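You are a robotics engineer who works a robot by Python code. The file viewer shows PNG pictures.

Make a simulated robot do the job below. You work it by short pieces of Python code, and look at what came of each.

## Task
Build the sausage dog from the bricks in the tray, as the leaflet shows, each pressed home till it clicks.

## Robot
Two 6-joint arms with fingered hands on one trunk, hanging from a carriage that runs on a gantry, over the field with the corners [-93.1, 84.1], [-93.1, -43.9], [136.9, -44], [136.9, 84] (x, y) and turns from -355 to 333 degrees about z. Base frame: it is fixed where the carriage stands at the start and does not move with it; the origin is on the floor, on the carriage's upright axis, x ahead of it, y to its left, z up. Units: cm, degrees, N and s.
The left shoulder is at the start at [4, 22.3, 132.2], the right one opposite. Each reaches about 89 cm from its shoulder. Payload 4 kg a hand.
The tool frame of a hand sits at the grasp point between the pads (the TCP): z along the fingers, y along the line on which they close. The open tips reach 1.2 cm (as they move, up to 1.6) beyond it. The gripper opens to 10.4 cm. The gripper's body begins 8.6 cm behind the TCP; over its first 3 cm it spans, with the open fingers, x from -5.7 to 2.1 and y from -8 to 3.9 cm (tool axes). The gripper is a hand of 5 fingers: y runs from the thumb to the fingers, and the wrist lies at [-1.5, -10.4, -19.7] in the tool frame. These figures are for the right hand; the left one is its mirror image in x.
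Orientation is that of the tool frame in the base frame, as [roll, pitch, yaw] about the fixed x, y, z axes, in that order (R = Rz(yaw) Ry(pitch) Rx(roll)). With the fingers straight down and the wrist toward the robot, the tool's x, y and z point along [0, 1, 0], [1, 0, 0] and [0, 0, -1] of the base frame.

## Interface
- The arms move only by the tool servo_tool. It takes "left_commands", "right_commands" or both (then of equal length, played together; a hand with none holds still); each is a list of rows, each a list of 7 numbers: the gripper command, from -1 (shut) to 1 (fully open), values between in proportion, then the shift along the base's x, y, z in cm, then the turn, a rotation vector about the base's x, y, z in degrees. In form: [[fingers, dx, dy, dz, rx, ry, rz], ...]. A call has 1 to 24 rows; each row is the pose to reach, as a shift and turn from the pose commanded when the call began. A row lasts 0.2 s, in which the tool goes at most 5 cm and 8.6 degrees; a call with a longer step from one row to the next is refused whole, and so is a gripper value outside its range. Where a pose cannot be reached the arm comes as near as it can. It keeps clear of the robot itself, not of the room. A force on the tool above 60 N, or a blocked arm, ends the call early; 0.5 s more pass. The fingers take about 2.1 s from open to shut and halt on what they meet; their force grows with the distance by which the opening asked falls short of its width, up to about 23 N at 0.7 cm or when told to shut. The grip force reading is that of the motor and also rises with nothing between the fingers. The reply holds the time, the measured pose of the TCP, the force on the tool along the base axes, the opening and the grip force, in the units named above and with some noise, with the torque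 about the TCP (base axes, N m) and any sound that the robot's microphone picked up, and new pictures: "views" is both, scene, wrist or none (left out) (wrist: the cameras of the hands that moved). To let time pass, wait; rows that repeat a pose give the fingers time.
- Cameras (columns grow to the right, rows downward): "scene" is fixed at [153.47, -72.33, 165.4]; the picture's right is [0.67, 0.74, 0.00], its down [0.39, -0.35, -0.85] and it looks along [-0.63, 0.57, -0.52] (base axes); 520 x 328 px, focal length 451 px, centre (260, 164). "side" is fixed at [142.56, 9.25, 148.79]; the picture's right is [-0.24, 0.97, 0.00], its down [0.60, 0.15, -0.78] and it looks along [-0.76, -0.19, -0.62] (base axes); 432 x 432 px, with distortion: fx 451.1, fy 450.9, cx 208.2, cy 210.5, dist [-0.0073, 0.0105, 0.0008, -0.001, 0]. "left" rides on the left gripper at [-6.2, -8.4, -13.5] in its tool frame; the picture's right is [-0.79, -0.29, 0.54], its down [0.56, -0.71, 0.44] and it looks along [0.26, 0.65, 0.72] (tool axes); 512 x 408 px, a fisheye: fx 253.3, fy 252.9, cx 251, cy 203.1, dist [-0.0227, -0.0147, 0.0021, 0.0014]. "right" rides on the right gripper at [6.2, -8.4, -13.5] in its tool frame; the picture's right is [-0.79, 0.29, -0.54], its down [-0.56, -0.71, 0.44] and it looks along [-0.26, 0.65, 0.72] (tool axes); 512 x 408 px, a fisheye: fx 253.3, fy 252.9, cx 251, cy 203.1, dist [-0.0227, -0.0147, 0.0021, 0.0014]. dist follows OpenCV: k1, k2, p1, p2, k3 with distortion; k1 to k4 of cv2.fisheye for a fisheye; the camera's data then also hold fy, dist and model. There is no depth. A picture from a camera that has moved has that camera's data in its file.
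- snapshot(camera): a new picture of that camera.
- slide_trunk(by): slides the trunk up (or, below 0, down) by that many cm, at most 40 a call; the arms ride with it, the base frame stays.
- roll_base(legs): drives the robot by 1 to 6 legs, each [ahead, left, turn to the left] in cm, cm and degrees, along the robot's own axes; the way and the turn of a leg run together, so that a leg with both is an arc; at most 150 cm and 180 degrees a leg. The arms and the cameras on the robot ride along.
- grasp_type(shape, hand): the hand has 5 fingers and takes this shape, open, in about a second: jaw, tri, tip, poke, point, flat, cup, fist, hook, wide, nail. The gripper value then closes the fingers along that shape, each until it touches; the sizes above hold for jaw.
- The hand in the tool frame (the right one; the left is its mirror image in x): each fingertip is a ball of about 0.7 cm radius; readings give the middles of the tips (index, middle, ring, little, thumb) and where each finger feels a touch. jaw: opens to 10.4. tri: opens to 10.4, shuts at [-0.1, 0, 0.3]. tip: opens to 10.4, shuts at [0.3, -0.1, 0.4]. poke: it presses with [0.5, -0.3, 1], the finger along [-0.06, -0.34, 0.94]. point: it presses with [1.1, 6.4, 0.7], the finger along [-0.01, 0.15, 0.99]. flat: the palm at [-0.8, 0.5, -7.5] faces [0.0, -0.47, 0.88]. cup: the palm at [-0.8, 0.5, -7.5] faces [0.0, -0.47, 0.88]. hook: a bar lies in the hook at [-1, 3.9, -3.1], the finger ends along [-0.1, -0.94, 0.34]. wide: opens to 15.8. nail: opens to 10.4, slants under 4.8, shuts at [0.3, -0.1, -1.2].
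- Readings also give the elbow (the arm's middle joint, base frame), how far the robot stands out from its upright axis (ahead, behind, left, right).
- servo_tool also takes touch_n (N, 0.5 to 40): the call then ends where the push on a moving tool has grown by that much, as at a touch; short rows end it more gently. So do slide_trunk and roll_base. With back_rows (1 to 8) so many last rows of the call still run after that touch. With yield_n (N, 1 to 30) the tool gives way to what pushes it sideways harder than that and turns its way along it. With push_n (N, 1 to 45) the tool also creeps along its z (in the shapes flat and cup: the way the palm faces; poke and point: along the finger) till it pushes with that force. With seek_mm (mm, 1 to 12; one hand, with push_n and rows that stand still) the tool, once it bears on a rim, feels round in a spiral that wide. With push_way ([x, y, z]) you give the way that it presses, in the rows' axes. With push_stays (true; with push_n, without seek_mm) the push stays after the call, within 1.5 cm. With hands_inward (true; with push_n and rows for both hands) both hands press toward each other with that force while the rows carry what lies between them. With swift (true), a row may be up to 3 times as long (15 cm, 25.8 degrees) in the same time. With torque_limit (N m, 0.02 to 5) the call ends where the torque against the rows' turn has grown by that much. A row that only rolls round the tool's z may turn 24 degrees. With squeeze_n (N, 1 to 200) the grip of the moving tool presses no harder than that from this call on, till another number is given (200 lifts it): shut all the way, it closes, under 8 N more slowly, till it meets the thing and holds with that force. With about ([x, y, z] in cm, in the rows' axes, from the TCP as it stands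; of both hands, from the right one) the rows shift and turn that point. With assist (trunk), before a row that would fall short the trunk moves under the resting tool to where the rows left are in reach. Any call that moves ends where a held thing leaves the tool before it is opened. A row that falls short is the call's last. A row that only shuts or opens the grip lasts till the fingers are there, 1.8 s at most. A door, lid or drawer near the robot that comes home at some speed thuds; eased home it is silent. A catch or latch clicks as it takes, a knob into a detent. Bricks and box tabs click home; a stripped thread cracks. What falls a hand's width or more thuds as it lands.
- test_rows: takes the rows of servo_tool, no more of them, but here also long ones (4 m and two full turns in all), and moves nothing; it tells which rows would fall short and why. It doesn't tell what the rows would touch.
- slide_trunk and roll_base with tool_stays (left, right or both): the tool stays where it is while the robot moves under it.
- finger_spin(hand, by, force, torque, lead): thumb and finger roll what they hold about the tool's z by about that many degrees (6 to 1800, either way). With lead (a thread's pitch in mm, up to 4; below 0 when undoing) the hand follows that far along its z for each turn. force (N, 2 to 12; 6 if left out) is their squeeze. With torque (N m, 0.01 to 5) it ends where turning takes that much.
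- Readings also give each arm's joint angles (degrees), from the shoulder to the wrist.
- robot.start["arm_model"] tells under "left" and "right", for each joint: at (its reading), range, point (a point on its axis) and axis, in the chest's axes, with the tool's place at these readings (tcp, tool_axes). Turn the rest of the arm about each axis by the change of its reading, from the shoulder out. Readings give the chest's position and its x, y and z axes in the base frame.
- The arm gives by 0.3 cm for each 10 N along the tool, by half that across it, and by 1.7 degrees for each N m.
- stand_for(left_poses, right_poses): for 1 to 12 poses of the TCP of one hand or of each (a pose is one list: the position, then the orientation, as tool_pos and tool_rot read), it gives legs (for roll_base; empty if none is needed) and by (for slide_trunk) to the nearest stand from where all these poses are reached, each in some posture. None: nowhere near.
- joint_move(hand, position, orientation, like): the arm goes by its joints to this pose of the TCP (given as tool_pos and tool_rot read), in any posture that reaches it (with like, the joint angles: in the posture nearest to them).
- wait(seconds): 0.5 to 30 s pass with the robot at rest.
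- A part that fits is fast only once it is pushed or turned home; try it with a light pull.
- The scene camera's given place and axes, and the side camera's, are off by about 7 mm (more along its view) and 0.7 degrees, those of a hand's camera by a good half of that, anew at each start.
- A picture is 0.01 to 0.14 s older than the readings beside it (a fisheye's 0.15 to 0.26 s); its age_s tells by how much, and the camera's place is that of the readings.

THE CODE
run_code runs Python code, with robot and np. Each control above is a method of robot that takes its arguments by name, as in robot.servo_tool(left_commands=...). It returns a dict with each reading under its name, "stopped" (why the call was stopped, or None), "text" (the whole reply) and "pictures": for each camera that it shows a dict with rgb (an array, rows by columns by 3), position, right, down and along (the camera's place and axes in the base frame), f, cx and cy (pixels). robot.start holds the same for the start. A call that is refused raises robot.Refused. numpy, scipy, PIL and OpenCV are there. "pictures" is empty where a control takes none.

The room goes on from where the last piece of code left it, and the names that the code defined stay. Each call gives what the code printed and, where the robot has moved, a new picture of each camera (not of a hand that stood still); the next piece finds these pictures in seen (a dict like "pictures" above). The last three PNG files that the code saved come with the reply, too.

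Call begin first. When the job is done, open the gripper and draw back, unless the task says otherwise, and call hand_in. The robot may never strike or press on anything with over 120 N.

Request:
begin()

```text
The code runs in /workdir/runs/start0.
t: 0.0
left_tool_pos: [53.71, 31.66, 112.85]
left_tool_rot: [179.9, 0.1, 90.0]
left_ft_force: [0.8, 0.5, 0.4]
left_ft_torque: [0.04, 0.03, 0.0]
left_gripper_width: 10.36
left_grip_force: 0.0
left_shape: jaw
left_fingertips: [[-1.03, 5.8, 0.29], [1.0, 5.91, 0.41], [3.15, 5.91, 0.02], [5.53, 5.49, -1.8], [0.0, -5.82, 0.19]]
left_joint angles: [34.8, 11.9, 0.0, 118.1, 13.2, -115.2, 6.2]
left_elbow: [25.79, 29.35, 106.47]
right_tool_pos: [59.21, -42.55, 103.71]
right_tool_rot: [179.9, 0.0, 90.1]
right_ft_force: [0.3, 0.4, -0.5]
right_ft_torque: [-0.02, 0.02, 0.0]
right_gripper_width: 10.36
right_grip_force: 0.0
right_shape: jaw
right_fingertips: [[1.09, 5.75, 0.29], [-1.01, 5.9, 0.36], [-3.11, 5.88, -0.03], [-5.48, 5.51, -1.79], [-0.02, -5.94, 0.2]]
right_joint angles: [30.0, 27.2, 0.0, 96.8, 26.9, -89.1, 3.1]
right_elbow: [21.8, -37.97, 107.61]
trunk travel left (down, up): [-57.5, 22.5]
robot x, y, heading: [0.33, 0.03, 0.2]
stands out: [66.8, 9.4, 37.9, 48.7]
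chest position: [0.03, 0.04, 132.27]
chest axes: [[1.0, 0.0, 0.0], [0.0, 1.0, 0.0], [0.0, 0.0, 1.0]]
at 0 s; pictures: scene, right, left, side
```

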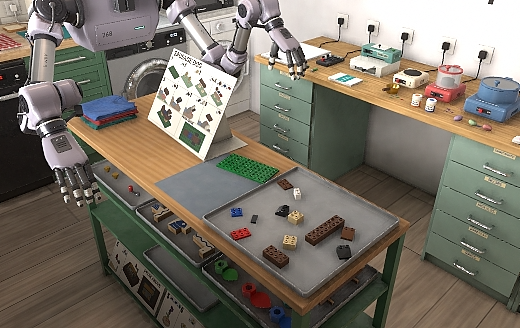

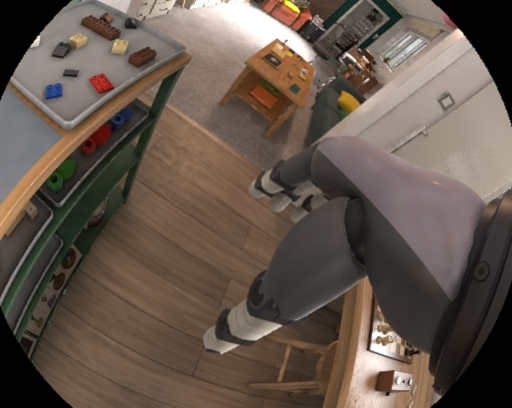

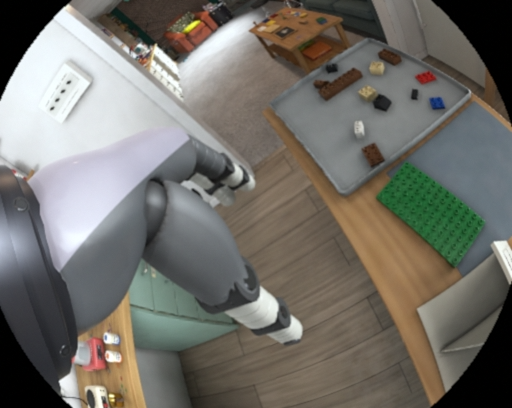

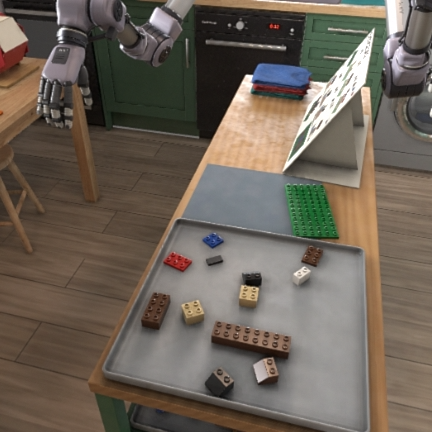

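```python
from PIL import Image
import cv2, json
print(robot.start.keys())
P=robot.start['pictures']
for k,v in P.items():
    print(k,{a:(b if a!='rgb' else b.shape) for a,b in v.items()})
print(robot.start['arm_model'])
def save(img,name,s=3,box=None):
    im=Image.fromarray(np.asarray(img).astype(np.uint8))
    if box: im=im.crop(box)
    im=im.resize((int(im.width*s),int(im.height*s)),Image.BICUBIC)
    im.save(name)
save(P['scene']['rgb'],'a.png',6,(130,30,290,190))
save(P['side']['rgb'],'b.png',3,(80,130,400,432))
save(P['scene']['rgb'],'c.png',3)
```

```text
dict_keys(['stopped', 'text', 't', 'left_tool_pos', 'left_tool_rot', 'left_ft_force', 'left_ft_torque', 'left_gripper_width', 'left_grip_force', 'left_shape', 'left_fingertips', 'left_joint angles', 'left_elbow', 'right_tool_pos', 'right_tool_rot', 'right_ft_force', 'right_ft_torque', 'right_gripper_width', 'right_grip_force', 'right_shape', 'right_fingertips', 'right_joint angles', 'right_elbow', 'trunk travel left (down, up)', 'robot x, y, heading', 'stands out', 'chest position', 'chest axes', 'pictures', 'arm_model'])
scene {'position': array([153.47, -72.33, 165.4 ]), 'right': array([0.6736, 0.7391, 0.    ]), 'down': array([ 0.3876, -0.3533, -0.8514]), 'along': array([-0.6293,  0.5735, -0.5244]), 'f': 450.6, 'cx': 260.0, 'cy': 164.0, 'age_s': 0.075, 'rgb': (328, 520, 3)}
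right {'position': array([ 50.74, -36.31, 117.32]), 'right': array([ 0.2883, -0.7883,  0.5436]), 'down': array([-0.7057, -0.5587, -0.4357]), 'along': array([ 0.6472, -0.258 , -0.7173]), 'f': 253.3, 'cx': 251.0, 'cy': 203.1, 'fy': 252.9, 'dist': array([-0.0227, -0.0147,  0.0021,  0.0014]), 'model': 'fisheye', 'age_s': 0.254, 'rgb': (408, 512, 3)}
left {'position': array([ 45.29,  25.5 , 126.37]), 'right': array([-0.2859, -0.7898, -0.5427]), 'down': array([-0.7057,  0.5566, -0.4383]), 'along': array([ 0.6483,  0.2576, -0.7164]), 'f': 253.3, 'cx': 251.0, 'cy': 203.1, 'fy': 252.9, 'dist': array([-0.0227, -0.0147,  0.0021,  0.0014]), 'model': 'fisheye', 'age_s': 0.16, 'rgb': (408, 512, 3)}
side {'position': array([142.56,   9.25, 148.79]), 'right': array([-0.245 ,  0.9695,  0.    ]), 'down': array([ 0.6028,  0.1524, -0.7832]), 'along': array([-0.7593, -0.1919, -0.6218]), 'f': 451.1, 'cx': 208.2, 'cy': 210.5, 'fy': 450.9, 'dist': array([-0.0073,  0.0105,  0.0008, -0.001 ,  0.    ]), 'model': 'radial', 'age_s': 0.097, 'rgb': (432, 432, 3)}
{'left': {'at': [34.81, 11.92, 0.0, 118.08, 13.22, -115.17, 6.25], 'range': [[-66.0, 170.0], [-23.0, 147.0], [0.0, 0.0], [2.0, 144.0], [-164.0, 164.0], [-115.0, 115.0], [-172.0, 172.0]], 'point': [[4.0, 15.24, 0.0], [4.0, 22.3, 0.0], [9.77, 24.43, -8.29], [25.71, 29.41, -25.91], [32.93, 29.0, -18.53], [43.16, 33.18, 0.39], [46.48, 33.18, -3.99]], 'axis': [[0.0, -1.0, 0.0], [0.821, 0.0, 0.5709], [0.0, 0.0, 0.0], [0.118, -0.9784, -0.1696], [-0.4615, 0.0972, -0.8818], [-0.0862, -0.9942, -0.0645], [-0.6029, 0.0005, 0.7978]], 'slides': [False, False, False, False, False, False, False], 'tcp': [53.63, 31.66, -19.32], 'tool_axes': [[-0.0006, 1.0, -0.0011], [1.0, 0.0006, 0.0013], [0.0013, -0.0011, -1.0]]}, 'right': {'at': [30.0, 27.17, 0.0, 96.85, 26.93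, -89.11, 3.1], 'range': [[-66.0, 170.0], [-23.0, 147.0], [0.0, 0.0], [2.0, 144.0], [-164.0, 164.0], [-115.0, 115.0], [-172.0, 172.0]], 'point': [[4.0, -15.23, 0.0], [4.0, -22.3, 0.0], [8.59, -27.01, -7.95], [21.93, -38.01, -25.0], [31.55, -38.85, -21.32], [48.77, -43.95, -8.76], [52.08, -43.95, -13.15]], 'axis': [[0.0, -1.0, 0.0], [-0.866, 0.0, -0.5], [0.0, 0.0, 0.0], [-0.2283, -0.8897, 0.3954], [0.8068, 0.0544, 0.5883], [0.0432, -0.9985, 0.0331], [0.6017, -0.0004, -0.7987]], 'slides': [False, False, False, False, False, False, False], 'tcp': [59.21, -42.46, -28.48], 'tool_axes': [[-0.0001, 1.0, -0.0006], [1.0, 0.0001, -0.0001], [-0.0001, -0.0006, -1.0]]}}
at 0 s; pictures: a.png, b.png, c.png
```

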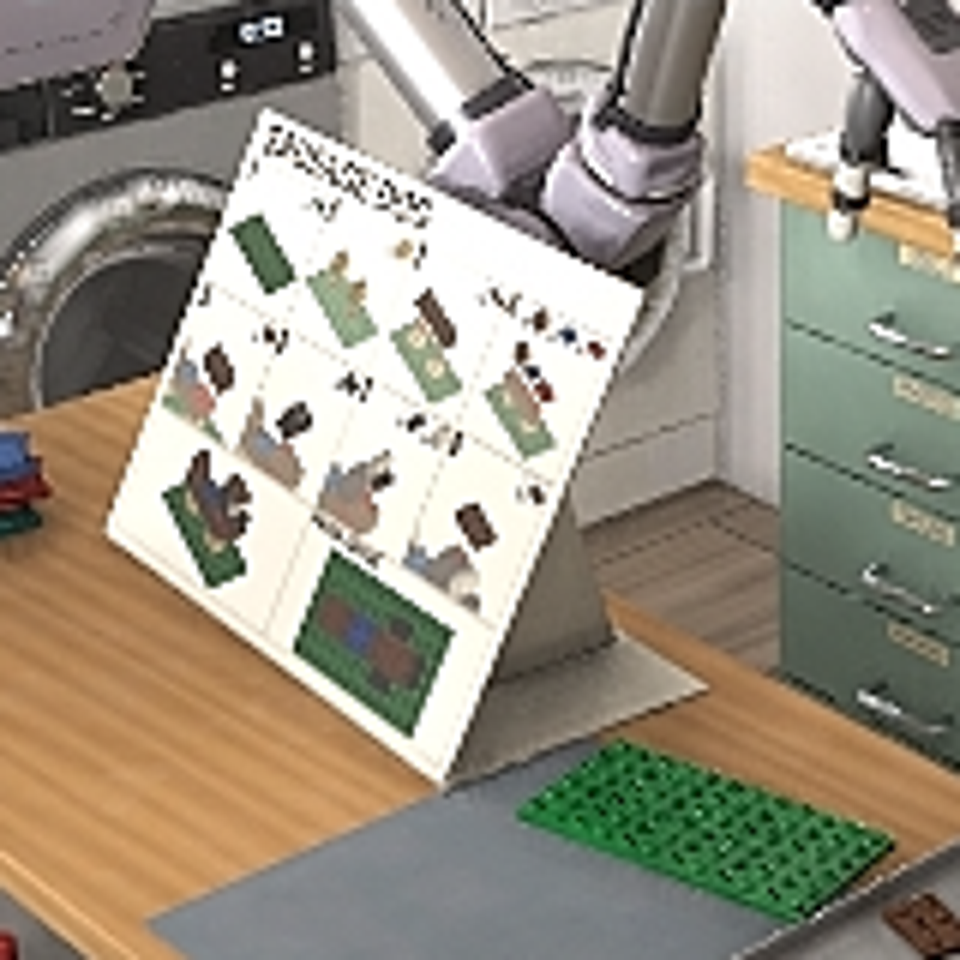

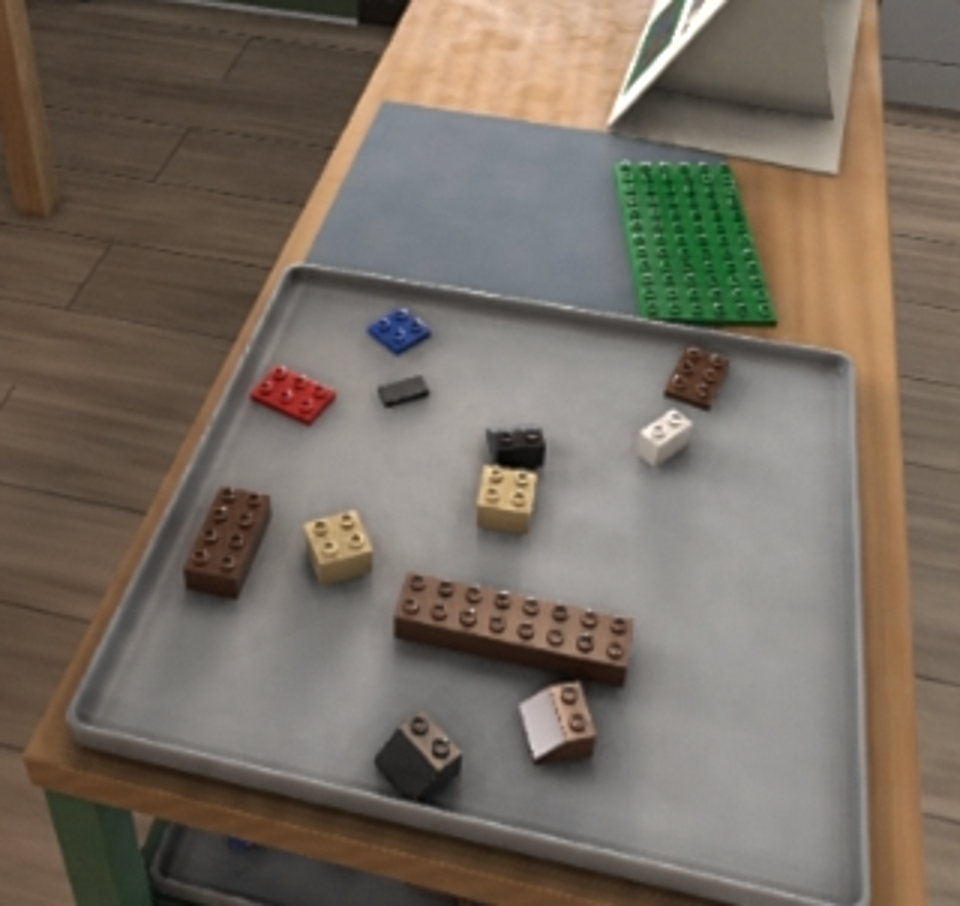

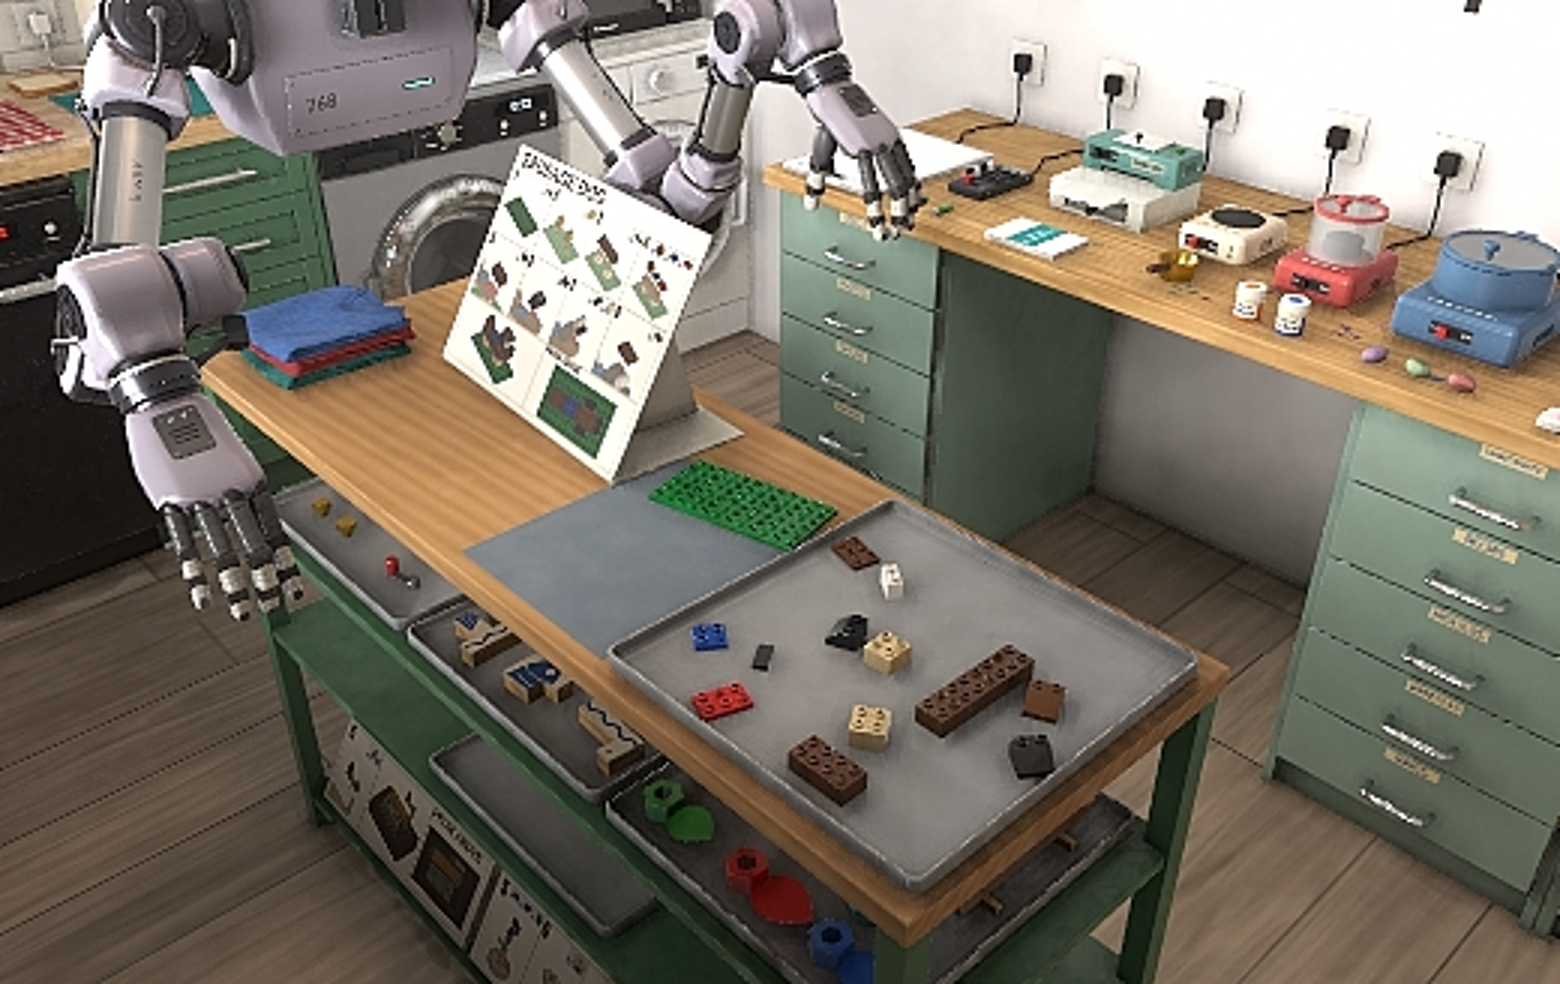

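```python
from scipy.spatial.transform import Rotation as Rot
def camR(c): return np.array([c['right'],c['down'],c['along']],float)  # rows
def Kof(c): return np.array([[c['f'],0,c['cx']],[0,c.get('fy',c['f']),c['cy']],[0,0,1.]])
def rays(c,uv):
    uv=np.asarray(uv,float).reshape(-1,1,2)
    m=c.get('model')
    if m=='fisheye':
        x=(uv[:,0,0]-c['cx'])/c['f']; y=(uv[:,0,1]-c['cy'])/c['fy']
        rd=np.hypot(x,y); th=rd.copy(); k=c['dist']
        for _ in range(10):
            t2=th*th
            f=th*(1+k[0]*t2+k[1]*t2**2+k[2]*t2**3+k[3]*t2**4)-rd
            df=1+3*k[0]*t2+5*k[1]*t2**2+7*k[2]*t2**3+9*k[3]*t2**4
            th-=f/df
        s=np.sin(th)/np.maximum(rd,1e-9)
        d=np.c_[x*s,y*s,np.cos(th)]
    else:
        p=cv2.undistortPoints(uv,Kof(c),c.get('dist',np.zeros(5)) if m else None).reshape(-1,2)
        d=np.c_[p,np.ones(len(p))]
    d=d@camR(c)
    return d/np.linalg.norm(d,axis=1,keepdims=True)
def proj(c,X):
    X=np.asarray(X,float); sh=X.shape[:-1]; X=X.reshape(-1,3)
    q=(X-c['position'])@camR(c).T
    m=c.get('model')
    if m=='fisheye':
        r=np.hypot(q[:,0],q[:,1]); th=np.arctan2(r,q[:,2]); k=c['dist']; t2=th*th
        rd=th*(1+k[0]*t2+k[1]*t2**2+k[2]*t2**3+k[3]*t2**4)
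        s=rd/np.maximum(r,1e-9)
        u=c['cx']+c['f']*q[:,0]*s; v=c['cy']+c['fy']*q[:,1]*s
    else:
        x=q[:,0]/q[:,2]; y=q[:,1]/q[:,2]
        if m:
            k1,k2,p1,p2,k3=c['dist']; r2=x*x+y*y; g=1+k1*r2+k2*r2**2+k3*r2**3
            x,y=x*g+2*p1*x*y+p2*(r2+2*x*x), y*g+p1*(r2+2*y*y)+2*p2*x*y
        u=c['cx']+c['f']*x; v=c['cy']+c.get('fy',c['f'])*y
    return np.c_[u,v].reshape(sh+(2,))
def onz(c,uv,z):
    d=rays(c,uv); t=(z-c['position'][2])/d[:,2]
    return c['position']+d*t[:,None]
def tri(obs):
    A=np.zeros((3,3)); b=np.zeros(3)
    for c,uv in obs:
        d=rays(c,uv)[0]; M=np.eye(3)-np.outer(d,d); A+=M; b+=M@c['position']
    X=np.linalg.solve(A,b)
    return X,[np.round(proj(c,X)-uv,1) for c,uv in obs]
np.set_printoptions(precision=2,suppress=True,linewidth=160)
S,D=P['scene'],P['side']
pts={'blue':((710/3,635/3),(80+400/3,130+328/3)),'red':((722/3,700/3),(80+293/3,130+392/3)),
'plateA':((650/3,496/3),(80+614/3,130+165/3)),'plateB':((785/3,552/3),(80+640/3,130+320/3)),'plateC':((837/3,511/3),(80+776/3,130+322/3)),'plateD':((698/3,462/3),(80+730/3,130+165/3)),
'leafBR':((612/3,484/3),(80+610/3,130+130/3)),'leafTR':((711/3,234/3),(374,29)),'tablecorner':((905/3,925/3),(89,382)),'mat':((464/3,552/3),(80+384/3,130+102/3))}
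for k,(a,b) in pts.items(): print(k,*tri([(S,a),(D,b)]))
```

```text
blue [72.38 -7.21 84.52] [array([1., 2.]), array([ 0.6, -3. ])]
red [ 80.59 -12.63  84.68] [array([1.1, 2. ]), array([ 0.7, -3. ])]
plateA [46.67  5.18 83.32] [array([0.7, 1.9]), array([ 0.6, -2.7])]
plateB [65.2   9.29 82.88] [array([1. , 2.3]), array([ 0.7, -3.6])]
plateC [63.24 19.01 83.07] [array([0.9, 2.1]), array([ 0.7, -3.4])]
plateD [43.6  14.74 82.79] [array([0.5, 1.6]), array([ 0.6, -2.4])]
leafBR [40.61  4.18 82.69] [array([0.5, 1.7]), array([ 0.5, -2.3])]
leafTR [ 44.12  17.46 116.63] [array([  0.5, -14.6]), array([-11. ,  22.7])]
tablecorner [108.94 -18.44  83.87] [array([1.9, 2.4]), array([ 1.2, -4.5])]
mat [ 41.54 -16.21  82.93] [array([0.6, 1.6]), array([ 0.4, -2. ])]
at 0 s; pictures: none, as the robot has not moved
```

```python
from scipy.optimize import least_squares
AM=robot.start['arm_model']
def fk(hand,q,chest=None,axes=None):
    m=AM[hand]; R=np.eye(3); t=np.zeros(3); pts=[]
    for i in range(7):
        p=np.array(m['point'][i]); pts.append(R@p+t)
        a=np.array(m['axis'][i])
        if np.linalg.norm(a)<.5: continue
        Ri=Rot.from_rotvec(a/np.linalg.norm(a)*np.radians(q[i]-m['at'][i])).as_matrix()
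        t=t+R@(p-Ri@p); R=R@Ri
    tcp=R@np.array(m['tcp'])+t; Rt=R@np.array(m['tool_axes']).T
    pts=np.array(pts)
    if chest is not None:
        A=np.array(axes).T
        tcp=A@tcp+chest; Rt=A@Rt; pts=pts@A.T+chest
    return tcp,Rt,pts
def rpy2R(r): return Rot.from_euler('xyz',r,degrees=True).as_matrix()
def R2rpy(R): return Rot.from_matrix(R).as_euler('xyz',degrees=True)
IDX=[0,1,3,4,5,6]
def ik(hand,p,R,chest,axes,q0=None):
    m=AM[hand]; rg=np.array(m['range'])[IDX]
    q0=np.array(m['at'] if q0 is None else q0,float)
    def full(x):
        q=np.zeros(7); q[IDX]=x; return q
    def res(x):
        t,Rt,_=fk(hand,full(x),chest,axes)
        return np.r_[t-p,20*Rot.from_matrix(Rt@R.T).as_rotvec()]
    s=least_squares(res,np.clip(q0[IDX],rg[:,0]+.1,rg[:,1]-.1),bounds=(rg[:,0],rg[:,1]),max_nfev=60)
    q=full(s.x); marg=np.min(np.minimum(s.x-rg[:,0],rg[:,1]-s.x))
    return q,np.linalg.norm(s.fun),marg
last=robot.start
for h in ['left','right']:
    print(fk(h,last[h+'_joint angles'],np.array(last['chest position']),last['chest axes']))
BL=onz(S,(444/3,355/3),82.9)[0]; BR=onz(S,(612/3,484/3),82.9)[0]
print(BL,BR)
e=(BR-BL)/np.linalg.norm(BR-BL)
def planeint(c,uv,p0,n):
    d=rays(c,uv); t=((p0-c['position'])@n)/(d@n); return c['position']+d*t[:,None]
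TR=planeint(S,(711/3,234/3),BR,e)[0]; TL=planeint(S,(522/3,146/3),BL,e)[0]
print(TL,TR, proj(D,TR),proj(D,TL))
for nm,uv in [('t1',(200/3,368/3)),('t2',(1228/3,668/3)),('tray1',(608/3,655/3)),('tray2',(892/3,503/3)),('tray3',(1198/3,660/3)),('tray4',(915/3,888/3))]:
    print(nm,onz(S,uv,83.5))
```

```text
(array([ 53.64,  31.69, 112.94]), array([[ 0.,  1.,  0.],
       [ 1., -0., -0.],
       [-0.,  0., -1.]]), array([[  4.03,  15.28, 132.27],
       [  4.03,  22.34, 132.27],
       [  9.8 ,  24.47, 123.98],
       [ 25.74,  29.44, 106.35],
       [ 32.96,  29.03, 113.74],
       [ 43.18,  33.21, 132.66],
       [ 46.5 ,  33.21, 128.28]]))
(array([ 59.23, -42.47, 103.77]), array([[ 0.,  1., -0.],
       [ 1., -0., -0.],
       [-0., -0., -1.]]), array([[  4.03, -15.19, 132.27],
       [  4.03, -22.26, 132.27],
       [  8.62, -26.97, 124.32],
       [ 21.96, -37.99, 107.28],
       [ 31.58, -38.83, 110.95],
       [ 48.8 , -43.94, 123.5 ],
       [ 52.11, -43.94, 119.11]]))
[-3.96  7.81 82.9 ] [39.84  4.51 82.9 ]
[ -2.81  23.01 109.52] [ 40.99  19.65 110.21] [366.9   76.99] [374.72  24.24]
t1 [[-21.57 -19.33  83.5 ]]
t2 [[107.62  27.26  83.5 ]]
tray1 [[ 66.19 -15.27  83.5 ]]
tray2 [[65.56 25.07 83.5 ]]
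tray3 [[105.02  26.19  83.5 ]]
tray4 [[106.   -14.77  83.5 ]]
at 0 s; pictures: none, as the robot has not moved
```

```python
r=robot.slide_trunk(by=20); last=r; print(r['text'])
CAMP={'right':np.array([6.2,-8.4,-13.5]),'left':np.array([-6.2,-8.4,-13.5])}
LU=(TR-BR)/np.linalg.norm(TR-BR); LN=np.cross(e,LU); print(e,LU,LN)
def chest(): return np.array(last['chest position']),np.array(last['chest axes'])
def viewpose(target,n,dist,roll,vt=(0.12,0.46,0.88),hand='right'):
    vt=np.array(vt)/np.linalg.norm(vt)
    R0=Rot.align_vectors([-n],[vt])[0].as_matrix()
    R=Rot.from_rotvec(-n*np.radians(roll)).as_matrix()@R0
    cp=target+n*dist
    return cp-R@CAMP[hand],R
C=(BL+TR)/2
for roll in range(0,360,20):
    p,R=viewpose(C,LN,30,roll)
    q,err,mg=ik('right',p,R,*chest())
    t,_,pts=fk('right',q,*chest())
    print(roll,p,R2rpy(R),round(err,2),round(mg),q, 'minz',pts[:,2].min().round())
```

```text
t: 3.0
left_tool_pos: [53.63, 31.66, 132.81]
left_tool_rot: [179.9, 0.1, 90.0]
left_ft_force: [0.9, 0.1, -0.6]
left_ft_torque: [0.0, 0.03, -0.01]
left_gripper_width: 10.36
left_grip_force: 0.0
left_shape: jaw
left_fingertips: [[-1.03, 5.8, 0.29], [1.0, 5.91, 0.41], [3.15, 5.91, 0.02], [5.53, 5.49, -1.8], [0.0, -5.82, 0.19]]
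left_joint angles: [35.1, 11.9, 0.0, 118.1, 13.2, -115.5, 6.3]
left_elbow: [25.91, 29.49, 126.36]
right_tool_pos: [59.39, -42.65, 123.68]
right_tool_rot: [179.9, 0.0, 90.1]
right_ft_force: [0.8, 0.2, 0.5]
right_ft_torque: [0.01, 0.01, 0.01]
right_gripper_width: 10.36
right_grip_force: 0.1
right_shape: jaw
right_fingertips: [[1.09, 5.75, 0.29], [-1.01, 5.9, 0.36], [-3.11, 5.88, -0.03], [-5.48, 5.51, -1.79], [-0.02, -5.94, 0.2]]
right_joint angles: [30.2, 27.2, 0.0, 96.8, 27.0, -89.3, 3.1]
right_elbow: [21.81, -38.27, 126.99]
trunk travel left (down, up): [-77.5, 2.5]
robot x, y, heading: [0.33, 0.03, 0.2]
stands out: [66.8, 9.4, 37.9, 48.7]
chest position: [0.07, 0.04, 152.07]
chest axes: [[1.0, 0.0, 0.0], [0.0, 1.0, 0.0], [0.0, 0.0, 1.0]]
[ 1.   -0.08  0.  ] [0.04 0.48 0.87] [-0.07 -0.87  0.49]
0 [  9.41   1.3  103.9 ] [-90.77  11.02  -2.5 ] 0.47 0 [-48.33 -23.     0.   127.11  34.7  -97.74  81.31] minz 111.0
20 [ 10.02   2.61 106.33] [-91.82  28.45 -12.65] 1.65 0 [ -48.24  -23.      0.    129.73   39.79 -103.77  103.25] minz 112.0
40 [ 11.54   3.68 108.46] [-97.43  45.34 -25.85] 2.53 0 [ -46.73  -23.      0.    132.12   45.55 -108.8   127.14] minz 114.0
60 [ 13.78   4.39 110.04] [-113.     60.15  -48.17] 9.08 0 [ -36.53  -11.48    0.    138.79   67.84 -115.   -172.  ] minz 119.0
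80 [ 16.47   4.65 110.87] [-149.64   67.79  -91.17] 3.89 0 [ -37.64  -23.      0.    135.78   56.75 -115.   -172.  ] minz 118.0
100 [ 19.29   4.43 110.85] [ 171.26   61.6  -136.61] 2.34 0 [ -36.01  -23.      0.    133.74   57.6  -110.17 -158.72] minz 117.0
120 [ 21.9    3.75 109.99] [ 153.78   47.26 -160.77] 1.47 0 [ -32.35  -23.      0.    132.01   57.05 -106.22 -137.17] minz 117.0
140 [ 23.98   2.7  108.38] [ 147.39   30.51 -174.62] 0.38 0 [ -29.6   -23.      0.    129.62   54.32 -101.19 -117.53] minz 117.0
160 [ 25.28   1.4  106.23] [145.91  13.11 175.03] 0.0 4 [-27.5  -19.26   0.   126.07  54.77 -93.93 -97.88] minz 115.0
180 [ 25.65   0.02 103.8 ] [147.58  -4.28 165.37] 0.0 8 [-26.4  -14.66   0.   122.04  55.92 -86.74 -79.12] minz 113.0
200 [ 25.04  -1.29 101.36] [152.43 -21.09 154.5 ] 0.0 12 [-26.51 -11.29   0.   118.44  55.72 -81.04 -61.3 ] minz 110.0
220 [23.52 -2.37 99.23] [161.87 -36.49 140.1 ] 0.0 14 [-27.73  -9.11   0.   115.68  54.37 -77.   -43.8 ] minz 108.0
240 [21.28 -3.08 97.66] [179.02 -48.65 118.6 ] 0.0 15 [-29.92  -8.07   0.   114.05  52.06 -74.71 -26.24] minz 107.0
260 [18.59 -3.34 96.83] [-154.18  -54.02   87.71] 0.0 15 [-32.89  -8.11   0.   113.72  49.02 -74.26  -8.48] minz 106.0
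280 [15.77 -3.11 96.84] [-126.56  -49.74   56.01] 0.0 14 [-36.4   -9.24   0.   114.71  45.54 -75.69   9.43] minz 105.0
300 [13.16 -2.44 97.71] [-108.24  -38.16   33.38] 0.0 12 [-40.12 -11.49   0.   116.91  41.93 -79.01  27.34] minz 106.0
320 [11.08 -1.39 99.31] [-98.07 -23.02  18.36] 0.0 8 [-43.67 -14.92   0.   120.04  38.4  -84.1   45.08] minz 107.0
340 [  9.78  -0.09 101.46] [-92.79  -6.32   7.21] 0.0 3 [-46.64 -19.53   0.   123.73  35.06 -90.7   62.64] minz 109.0
at 3 s; pictures: scene, right, left, side
```

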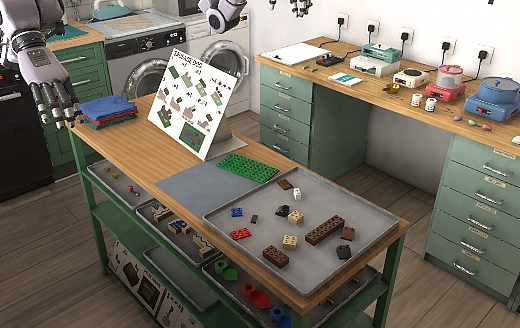

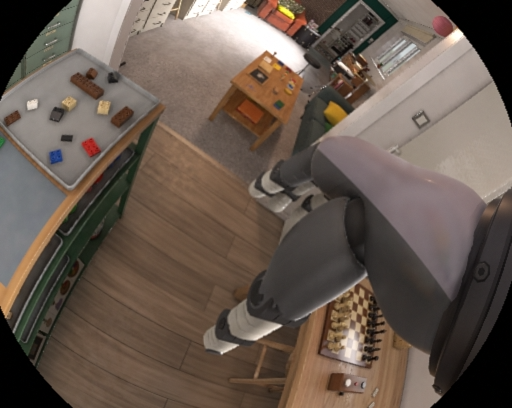

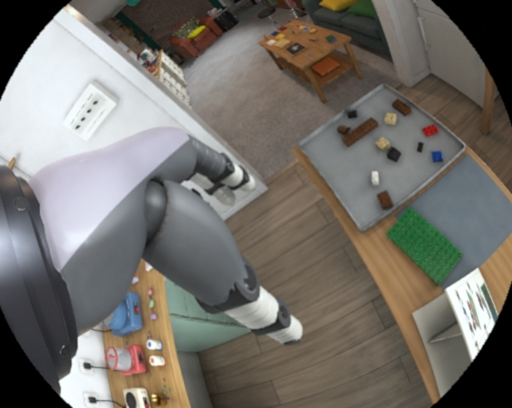

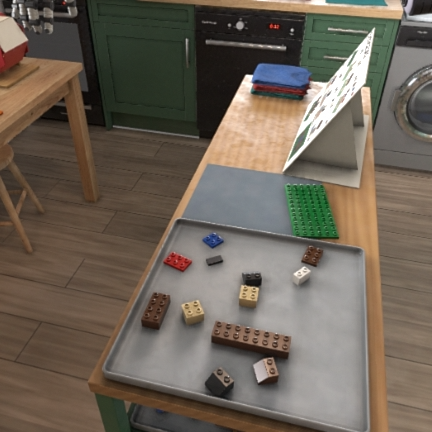

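```python
def upd(r,show=True):
    global last
    last=r
    if r.get('stopped'): print('STOPPED:',r['stopped'])
    return r
upd(robot.grasp_type(shape='fist',hand='right'))
upd(robot.roll_base(legs=[[-25,-12,0]])); print(last['text'])
for dx in [-12,0,12]:
  for roll in range(160,320,20):
    p,R=viewpose(C+e*dx,LN,28,roll,vt=(0.24,0.37,0.9))
    q,err,mg=ik('right',p,R,*chest())
    t,_,pts=fk('right',q,*chest())
    print(dx,roll,p,R2rpy(R),round(err,2),round(mg),q, 'minz',pts[:,2].min().round())
```

```text
t: 6.7
left_tool_pos: [28.56, 19.77, 132.95]
left_tool_rot: [179.9, 0.0, 89.9]
left_ft_force: [-0.4, 1.3, -0.1]
left_ft_torque: [0.03, -0.01, -0.02]
left_gripper_width: 10.36
left_grip_force: 0.1
left_shape: jaw
left_fingertips: [[-1.03, 5.8, 0.29], [1.0, 5.91, 0.41], [3.15, 5.91, 0.02], [5.53, 5.49, -1.8], [0.0, -5.82, 0.19]]
left_joint angles: [35.1, 11.9, 0.0, 118.1, 13.2, -115.5, 6.3]
left_elbow: [0.84, 17.61, 126.19]
right_tool_pos: [33.99, -54.45, 123.64]
right_tool_rot: [180.0, 0.0, 89.6]
right_ft_force: [-0.7, 0.7, -0.4]
right_ft_torque: [-0.02, 0.0, 0.01]
right_gripper_width: 0.0
right_grip_force: 0.0
right_shape: fist
right_fingertips: [[0.73, -0.54, -5.7], [-1.0, -0.71, -5.82], [-2.6, -1.12, -6.29], [-4.19, -1.11, -6.69], [1.96, 1.85, -1.96]]
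right_joint angles: [30.3, 27.2, 0.0, 96.8, 27.0, -89.4, 3.1]
right_elbow: [-3.16, -49.59, 127.22]
trunk travel left (down, up): [-77.3, 2.7]
robot x, y, heading: [-25.12, -11.67, -0.3]
stands out: [63.5, 9.4, 37.9, 48.7]
chest position: [-25.06, -11.62, 152.01]
chest axes: [[1.0, -0.0045, 0.0], [0.0045, 1.0, -0.0001], [0.0, 0.0001, 1.0]]
-12 160 [ 15.35   2.96 106.15] [140.27   8.78 164.66] 3.76 0 [ -0.7  -23.     0.    90.2   60.7  -77.14 -96.49] minz 110.0
-12 180 [ 15.68   1.23 103.11] [145.04  -8.02 154.89] 2.91 0 [ -1.57 -23.     0.    89.09  54.54 -70.81 -77.96] minz 109.0
-12 200 [ 14.8   -0.37 100.11] [153.2  -23.63 142.85] 2.38 0 [ -3.09 -23.     0.    88.13  47.73 -66.35 -58.76] minz 107.0
-12 220 [12.81 -1.67 97.51] [166.47 -36.85 126.31] 2.2 0 [ -5.15 -23.     0.    87.51  40.93 -64.26 -39.09] minz 105.0
-12 240 [ 9.95 -2.5  95.64] [-173.22  -45.42  103.04] 2.37 0 [ -7.61 -23.     0.    87.44  34.96 -64.82 -19.36] minz 104.0
-12 260 [ 6.57 -2.76 94.71] [-148.05  -46.46   75.02] 2.86 0 [-10.28 -23.     0.    88.06  30.62 -68.02  -0.02] minz 103.0
-12 280 [ 3.07 -2.42 94.85] [-126.06  -39.5    50.1 ] 3.66 0 [-12.9  -23.     0.    89.31  28.44 -73.53  18.77] minz 102.0
-12 300 [-0.12 -1.52 96.02] [-111.2   -27.16   32.06] 4.72 0 [-15.18 -23.     0.    90.99  28.62 -80.73  37.28] minz 102.0
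0 160 [ 27.31   2.06 106.15] [140.27   8.78 164.66] 0.0 0 [ 16.82 -22.89   0.    73.99  53.1  -67.84 -91.34] minz 114.0
0 180 [ 27.65   0.33 103.11] [145.04  -8.02 154.89] 0.0 2 [ 17.13 -21.41   0.    70.52  49.86 -61.92 -72.98] minz 111.0
0 200 [ 26.77  -1.27 100.11] [153.2  -23.63 142.85] 0.0 2 [ 16.21 -20.66   0.    68.48  44.44 -58.16 -53.35] minz 109.0
0 220 [24.78 -2.57 97.51] [166.47 -36.85 126.31] 0.0 2 [ 14.12 -20.63   0.    68.13  37.4  -57.02 -32.62] minz 107.0
0 240 [21.92 -3.4  95.64] [-173.22  -45.42  103.04] 0.0 2 [ 11.09 -21.26   0.    69.48  29.88 -58.8  -11.57] minz 106.0
0 260 [18.54 -3.66 94.71] [-148.05  -46.46   75.02] 0.0 0 [  7.48 -22.52   0.    72.35  23.07 -63.41   8.87] minz 105.0
0 280 [15.04 -3.32 94.85] [-126.06  -39.5    50.1 ] 0.66 0 [  4.61 -23.     0.    75.11  20.66 -70.5   27.7 ] minz 105.0
0 300 [11.85 -2.43 96.02] [-111.2   -27.16   32.06] 1.78 0 [  2.53 -23.     0.    77.73  21.75 -79.12  45.92] minz 105.0
12 160 [ 39.28   1.15 106.15] [140.27   8.78 164.66] 1.13 8 [  50.91  -14.87    0.     20.88   75.13  -54.23 -110.97] minz 114.0
12 180 [ 39.61  -0.57 103.11] [145.04  -8.02 154.89] 1.66 9 [ 49.58 -14.43   0.    20.47  71.46 -47.68 -91.59] minz 112.0
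12 200 [ 38.73  -2.18 100.11] [153.2  -23.63 142.85] 1.79 9 [ 48.09 -14.22   0.    19.8   65.66 -42.96 -70.59] minz 110.0
12 220 [36.74 -3.47 97.51] [166.47 -36.85 126.31] 1.5 9 [ 46.57 -14.26   0.    18.9   58.13 -40.66 -47.98] minz 108.0
12 240 [33.88 -4.3  95.64] [-173.22  -45.42  103.04] 0.82 8 [ 45.16 -14.51   0.    17.94  50.   -41.28 -24.55] minz 106.0
12 260 [30.5  -4.56 94.71] [-148.05  -46.46   75.02] 0.0 8 [ 39.32 -15.39   0.    26.11  38.75 -48.06   2.4 ] minz 105.0
12 280 [27.   -4.22 94.85] [-126.06  -39.5    50.1 ] 0.0 6 [ 29.9  -17.27   0.    41.99  28.43 -59.65  28.49] minz 105.0
12 300 [23.81 -3.33 96.02] [-111.2   -27.16   32.06] 0.0 4 [ 24.25 -19.22   0.    51.99  23.98 -70.57  49.95] minz 106.0
at 7 s; pictures: scene, right, left, side
```

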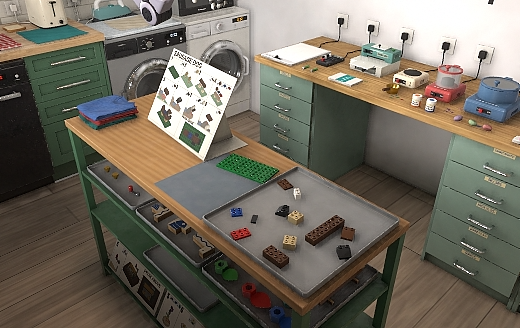

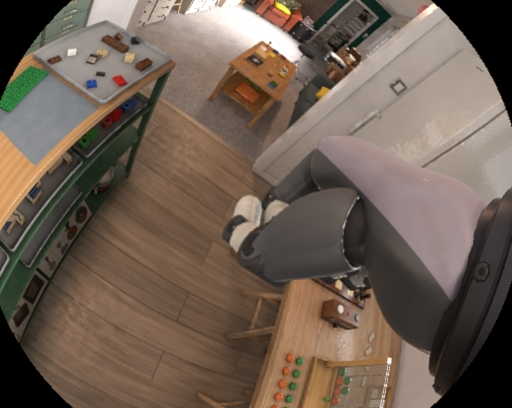

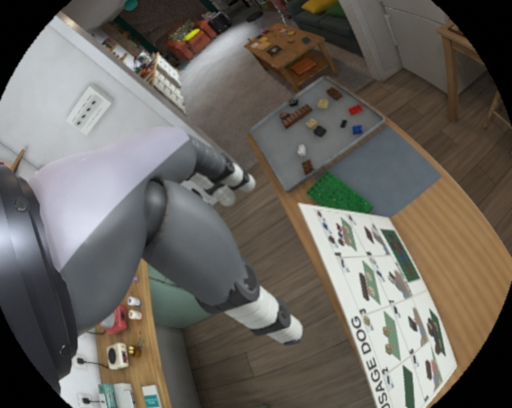

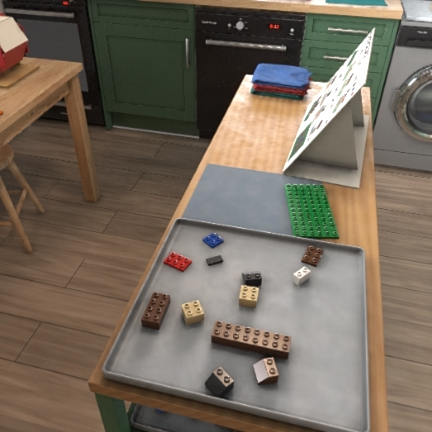

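```python
upd(robot.roll_base(legs=[[25,-31,0],[0,0,90]])); print(last['robot x, y, heading'],last['right_tool_pos'],last['right_tool_rot'])
for dx in [-14,0,14]:
  for roll in range(160,380,20):
    p,R=viewpose(C+e*dx,LN,28,roll,vt=(0.24,0.37,0.9))
    q,err,mg=ik('right',p,R,*chest())
    t,_,pts=fk('right',q,*chest())
    print(dx,roll,p,R2rpy(R),round(err,2),round(mg),q, 'minz',pts[:,2].min().round())
```

```text
[-0.7, -42.08, 91.8] [39.64, 18.5, 123.69] [179.9, 0.1, -177.9]
-14 160 [ 13.35   3.11 106.15] [140.27   8.78 164.66] 0.0 4 [ -22.23  -19.41    0.     95.46 -119.5   -17.43   96.32] minz 114.0
-14 180 [ 13.69   1.38 103.11] [145.04  -8.02 154.89] 0.0 3 [ -23.19  -19.91    0.     92.17 -113.83  -22.64  110.7 ] minz 111.0
-14 200 [ 12.8   -0.22 100.11] [153.2  -23.63 142.85] 0.0 2 [ -23.77  -21.46    0.     88.46 -108.54  -26.08  124.94] minz 109.0
-14 220 [10.82 -1.52 97.51] [166.47 -36.85 126.31] 0.33 0 [ -23.91  -23.      0.     84.33 -104.41  -27.29  140.6 ] minz 107.0
-14 240 [ 7.96 -2.35 95.64] [-173.22  -45.42  103.04] 1.55 0 [ -23.61  -23.      0.     79.39 -103.83  -25.23  161.25] minz 104.0
-14 260 [ 4.58 -2.61 94.71] [-148.05  -46.46   75.02] 3.21 0 [-22.64 -23.     0.    76.37 -95.16 -18.95 172.  ] minz 103.0
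-14 280 [ 1.08 -2.27 94.85] [-126.06  -39.5    50.1 ] 5.7 0 [-20.77 -23.     0.    73.85 -76.74 -10.31 172.  ] minz 101.0
-14 300 [-2.11 -1.37 96.02] [-111.2   -27.16   32.06] 9.55 0 [-17.54 -23.     0.    87.35  11.12 -26.57 107.73] minz 101.0
-14 320 [-4.61 -0.03 98.09] [-101.98  -11.99   19.15] 10.2 0 [-16.37 -23.     0.    88.6   27.84 -29.96 111.8 ] minz 101.0
-14 340 [ -6.12   1.6  100.82] [-96.48   4.59   9.  ] 10.5 0 [-15.23 -23.     0.    90.04  40.72 -32.46 119.58] minz 102.0
-14 360 [ -6.45   3.33 103.87] [-93.77  21.85  -0.17] 14.71 0 [  -3.25  -23.      0.     99.15   18.67  -66.01 -172.  ] minz 112.0
0 160 [ 27.31   2.06 106.15] [140.27   8.78 164.66] 0.0 26 [-24.     2.62   0.    99.74 -88.55 -19.4   86.77] minz 114.0
0 180 [ 27.65   0.33 103.11] [145.04  -8.02 154.89] 0.0 24 [-25.08   1.28   0.    97.11 -85.22 -23.53 102.59] minz 111.0
0 200 [ 26.77  -1.27 100.11] [153.2  -23.63 142.85] 0.0 21 [-25.74  -1.61   0.    94.54 -80.37 -25.89 115.7 ] minz 109.0
0 220 [24.78 -2.57 97.51] [166.47 -36.85 126.31] 0.0 17 [-26.    -5.63   0.    92.43 -74.03 -26.86 126.23] minz 107.0
0 240 [21.92 -3.4  95.64] [-173.22  -45.42  103.04] 0.0 13 [-25.91 -10.43   0.    91.2  -65.84 -27.01 133.91] minz 106.0
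0 260 [18.54 -3.66 94.71] [-148.05  -46.46   75.02] 0.0 7 [-25.58 -15.74   0.    91.26 -55.39 -27.11 138.5 ] minz 105.0
0 280 [15.04 -3.32 94.85] [-126.06  -39.5    50.1 ] 0.0 2 [-25.07 -21.14   0.    92.92 -42.86 -28.04 140.64] minz 105.0
0 300 [11.85 -2.43 96.02] [-111.2   -27.16   32.06] 1.35 0 [-23.91 -23.     0.    96.31 -22.79 -30.29 138.8 ] minz 105.0
0 320 [ 9.35 -1.08 98.09] [-101.98  -11.99   19.15] 2.64 0 [-22.7  -23.     0.   101.7   -3.24 -36.52 140.18] minz 107.0
0 340 [  7.84   0.55 100.82] [-96.48   4.59   9.  ] 3.26 0 [-21.64 -23.     0.   106.15   9.09 -41.05 149.27] minz 108.0
0 360 [  7.51   2.27 103.87] [-93.77  21.85  -0.17] 7.4 0 [ -14.03  -23.      0.    108.32    4.22  -52.79 -172.  ] minz 113.0
14 160 [ 41.27   1.   106.15] [140.27   8.78 164.66] 0.0 37 [-28.53  31.02   0.    95.15 -83.67 -23.83 111.64] minz 114.0
14 180 [ 41.61  -0.72 103.11] [145.04  -8.02 154.89] 0.0 37 [-29.03  27.66   0.    92.8  -77.51 -25.56 122.94] minz 111.0
14 200 [ 40.73  -2.33 100.11] [153.2  -23.63 142.85] 0.0 37 [-29.12  23.14   0.    91.19 -69.76 -25.99 131.37] minz 109.0
14 220 [38.74 -3.62 97.51] [166.47 -36.85 126.31] 0.0 36 [-28.9   17.81   0.    90.76 -59.74 -25.96 136.43] minz 107.0
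14 240 [35.88 -4.45 95.64] [-173.22  -45.42  103.04] 0.0 34 [-28.49  12.05   0.    91.93 -47.15 -26.52 138.14] minz 106.0
14 260 [32.5  -4.71 94.71] [-148.05  -46.46   75.02] 0.0 29 [-27.99   6.48   0.    94.76 -33.14 -28.52 138.45] minz 105.0
14 280 [29.   -4.37 94.85] [-126.06  -39.5    50.1 ] 0.0 25 [-27.45   1.7    0.    98.73 -19.88 -31.89 140.4 ] minz 105.0
14 300 [25.81 -3.48 96.02] [-111.2   -27.16   32.06] 0.0 21 [-26.83  -2.05   0.   103.26  -8.46 -35.87 145.57] minz 106.0
14 320 [23.31 -2.13 98.09] [-101.98  -11.99   19.15] 0.0 18 [-26.07  -4.62   0.   107.92   1.18 -39.59 154.18] minz 108.0
14 340 [ 21.8   -0.5  100.82] [-96.48   4.59   9.  ] 0.0 6 [-25.17  -5.76   0.   112.42   9.38 -42.19 166.07] minz 110.0
14 360 [ 21.47   1.22 103.87] [-93.77  21.85  -0.17] 1.94 0 [ -23.08   -5.28    0.    117.13   13.16  -46.06 -172.  ] minz 113.0
at 13 s; pictures: scene, right, left, side
```

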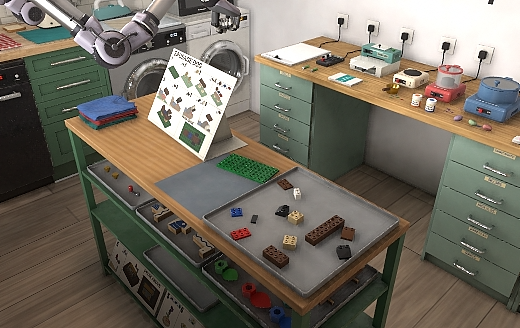

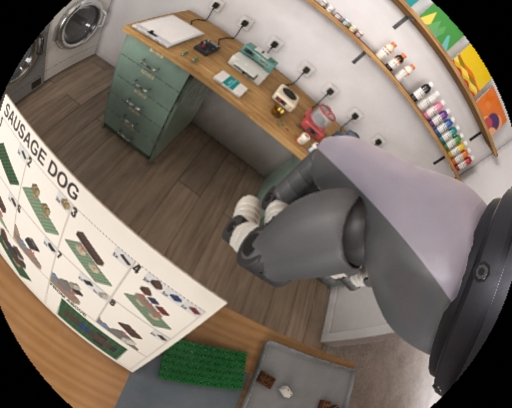

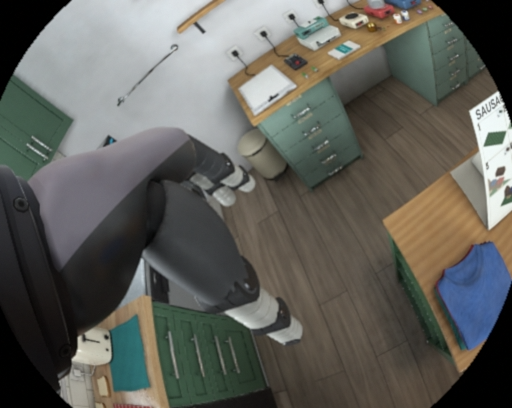

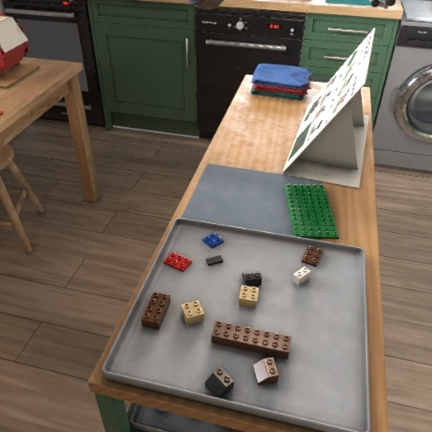

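```python
G={'left':1.0,'right':1.0}
def pose(h): return np.array(last[h+'_tool_pos'],float),rpy2R(last[h+'_tool_rot'])
def mkrows(h,p,R,g=None,step=3.0,rstep=6.0,nmin=1):
    p0,R0=pose(h); g=G[h] if g is None else g
    d=np.array(p,float)-p0; rv=np.degrees(Rot.from_matrix(R@R0.T).as_rotvec())
    n=max(nmin,int(np.ceil(np.linalg.norm(d)/step)),int(np.ceil(np.linalg.norm(rv)/rstep)))
    return d,rv,n,g
def pathcheck(h,p,R,n=8,verbose=False):
    p0,R0=pose(h); q=np.array(last[h+'_joint angles']); rv=Rot.from_matrix(R@R0.T).as_rotvec(); worst=0; mm=99; mz=999
    for i in range(1,n+1):
        q,err,mg=ik(h,p0+(np.array(p)-p0)*i/n,Rot.from_rotvec(rv*i/n).as_matrix()@R0,*chest(),q0=q)
        worst=max(worst,err); mm=min(mm,mg)
        if verbose: print('  ',q,round(err,2))
    return worst,mm,q
def move(h,p,R=None,g=None,step=3.0,rstep=6.0,views='none',check=True,**kw):
    if R is None: R=pose(h)[1]
    if check:
        w,mm,q=pathcheck(h,p,R)
        if w>0.3: raise Exception('unreachable %s %.2f %s'%(h,w,q))
    while True:
        d,rv,n,g=mkrows(h,p,R,g,step,rstep); G[h]=g
        m=min(n,24)
        rows=[[g,*(d*i/n),*(rv*i/n)] for i in range(1,m+1)]
        rows=[[float(x) for x in r] for r in rows]
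        r=upd(robot.servo_tool(**{h+'_commands':rows},views=views,**kw))
        if r.get('stopped') or n<=24: break
    return r
def st(h):
    print(h,'t',last['t'],last[h+'_tool_pos'],last[h+'_tool_rot'],'F',last[h+'_ft_force'],'w',last[h+'_gripper_width'],'gf',last[h+'_grip_force'])
def snap(cam):
    r=robot.snapshot(camera=cam)
    return r['pictures'][cam]
def rect(c,o,ex,ey,xr,yr,ppc):
    xs=np.arange(xr[0],xr[1],1/ppc); ys=np.arange(yr[1],yr[0],-1/ppc)
    X=o+xs[None,:,None]*ex+ys[:,None,None]*ey
    uv=proj(c,X).astype(np.float32)
    return cv2.remap(np.asarray(c['rgb']),uv[...,0],uv[...,1],cv2.INTER_CUBIC)
p0,R0=pose('right')
move('right',p0+[-6,-22,0],R0)
p,R=viewpose(C,LN,32,160,vt=(0.24,0.37,0.9))
print(pathcheck('right',p,R,verbose=True))
move('right',p,R); st('right')
c=snap('right'); L0=c
Image.fromarray(rect(c,BL,e,LU,(-3,47),(-3,34),28)).save('a.png')
```

```text
Traceback (most recent call last):
  File "code7", line 40, in <module>
    move('right',p0+[-6,-22,0],R0)
    ~~~~^^^^^^^^^^^^^^^^^^^^^^^^^^
  File "code7", line 20, in move
    if w>0.3: raise Exception('unreachable %s %.2f %s'%(h,w,q))
              ^^^^^^^^^^^^^^^^^^^^^^^^^^^^^^^^^^^^^^^^^^^^^^^^^
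Exception: unreachable right 1.66 [-20.87  71.14   0.   144.    33.46 -71.06  54.45]
at 13 s; pictures: none, as the robot has not moved
```

```python
p,R=viewpose(C,LN,32,160,vt=(0.24,0.37,0.9))
print(p,(p-BR)@LN,(pose('right')[0]-BR)@LN)
print(pathcheck('right',p,R,verbose=True))
move('right',p,R); st('right')
c=snap('right'); L0=c
Image.fromarray(rect(c,BL,e,LU,(-3,47),(-3,34),28)).save('a.png')
```

```text
[ 27.05  -1.43 108.1 ] 18.260878324647 7.639925283007215
   [ 20.43  27.     0.   106.55  22.66 -83.81   7.86] 0.0
   [ 11.38  24.86   0.   113.71  15.64 -77.65  11.2 ] 0.0
   [  3.07  20.66   0.   118.61   6.79 -70.6   12.96] 0.0
   [ -4.6   14.68   0.   121.33  -2.85 -62.    13.55] 0.0
   [-11.8    7.73   0.   121.92 -12.71 -51.24  14.31] 0.0
   [-18.56   1.03   0.   120.11 -23.78 -38.3   18.07] 0.0
   [-24.85  -2.87   0.   114.75 -43.71 -24.27  34.96] 0.0
   [-30.35   1.58   0.   107.07 -86.82 -19.42  83.81] 0.0
(np.float64(1.6639094559447887e-13), np.float64(20.133627113071675), array([-30.35,   1.58,   0.  , 107.07, -86.82, -19.42,  83.81]))
right t 15.4 [27.1, -1.64, 108.31] [140.5, 9.1, 164.5] F [-0.2, -0.2, 0.4] w 0.0 gf 0.0
at 15 s; pictures: scene, right, side, a.png
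```

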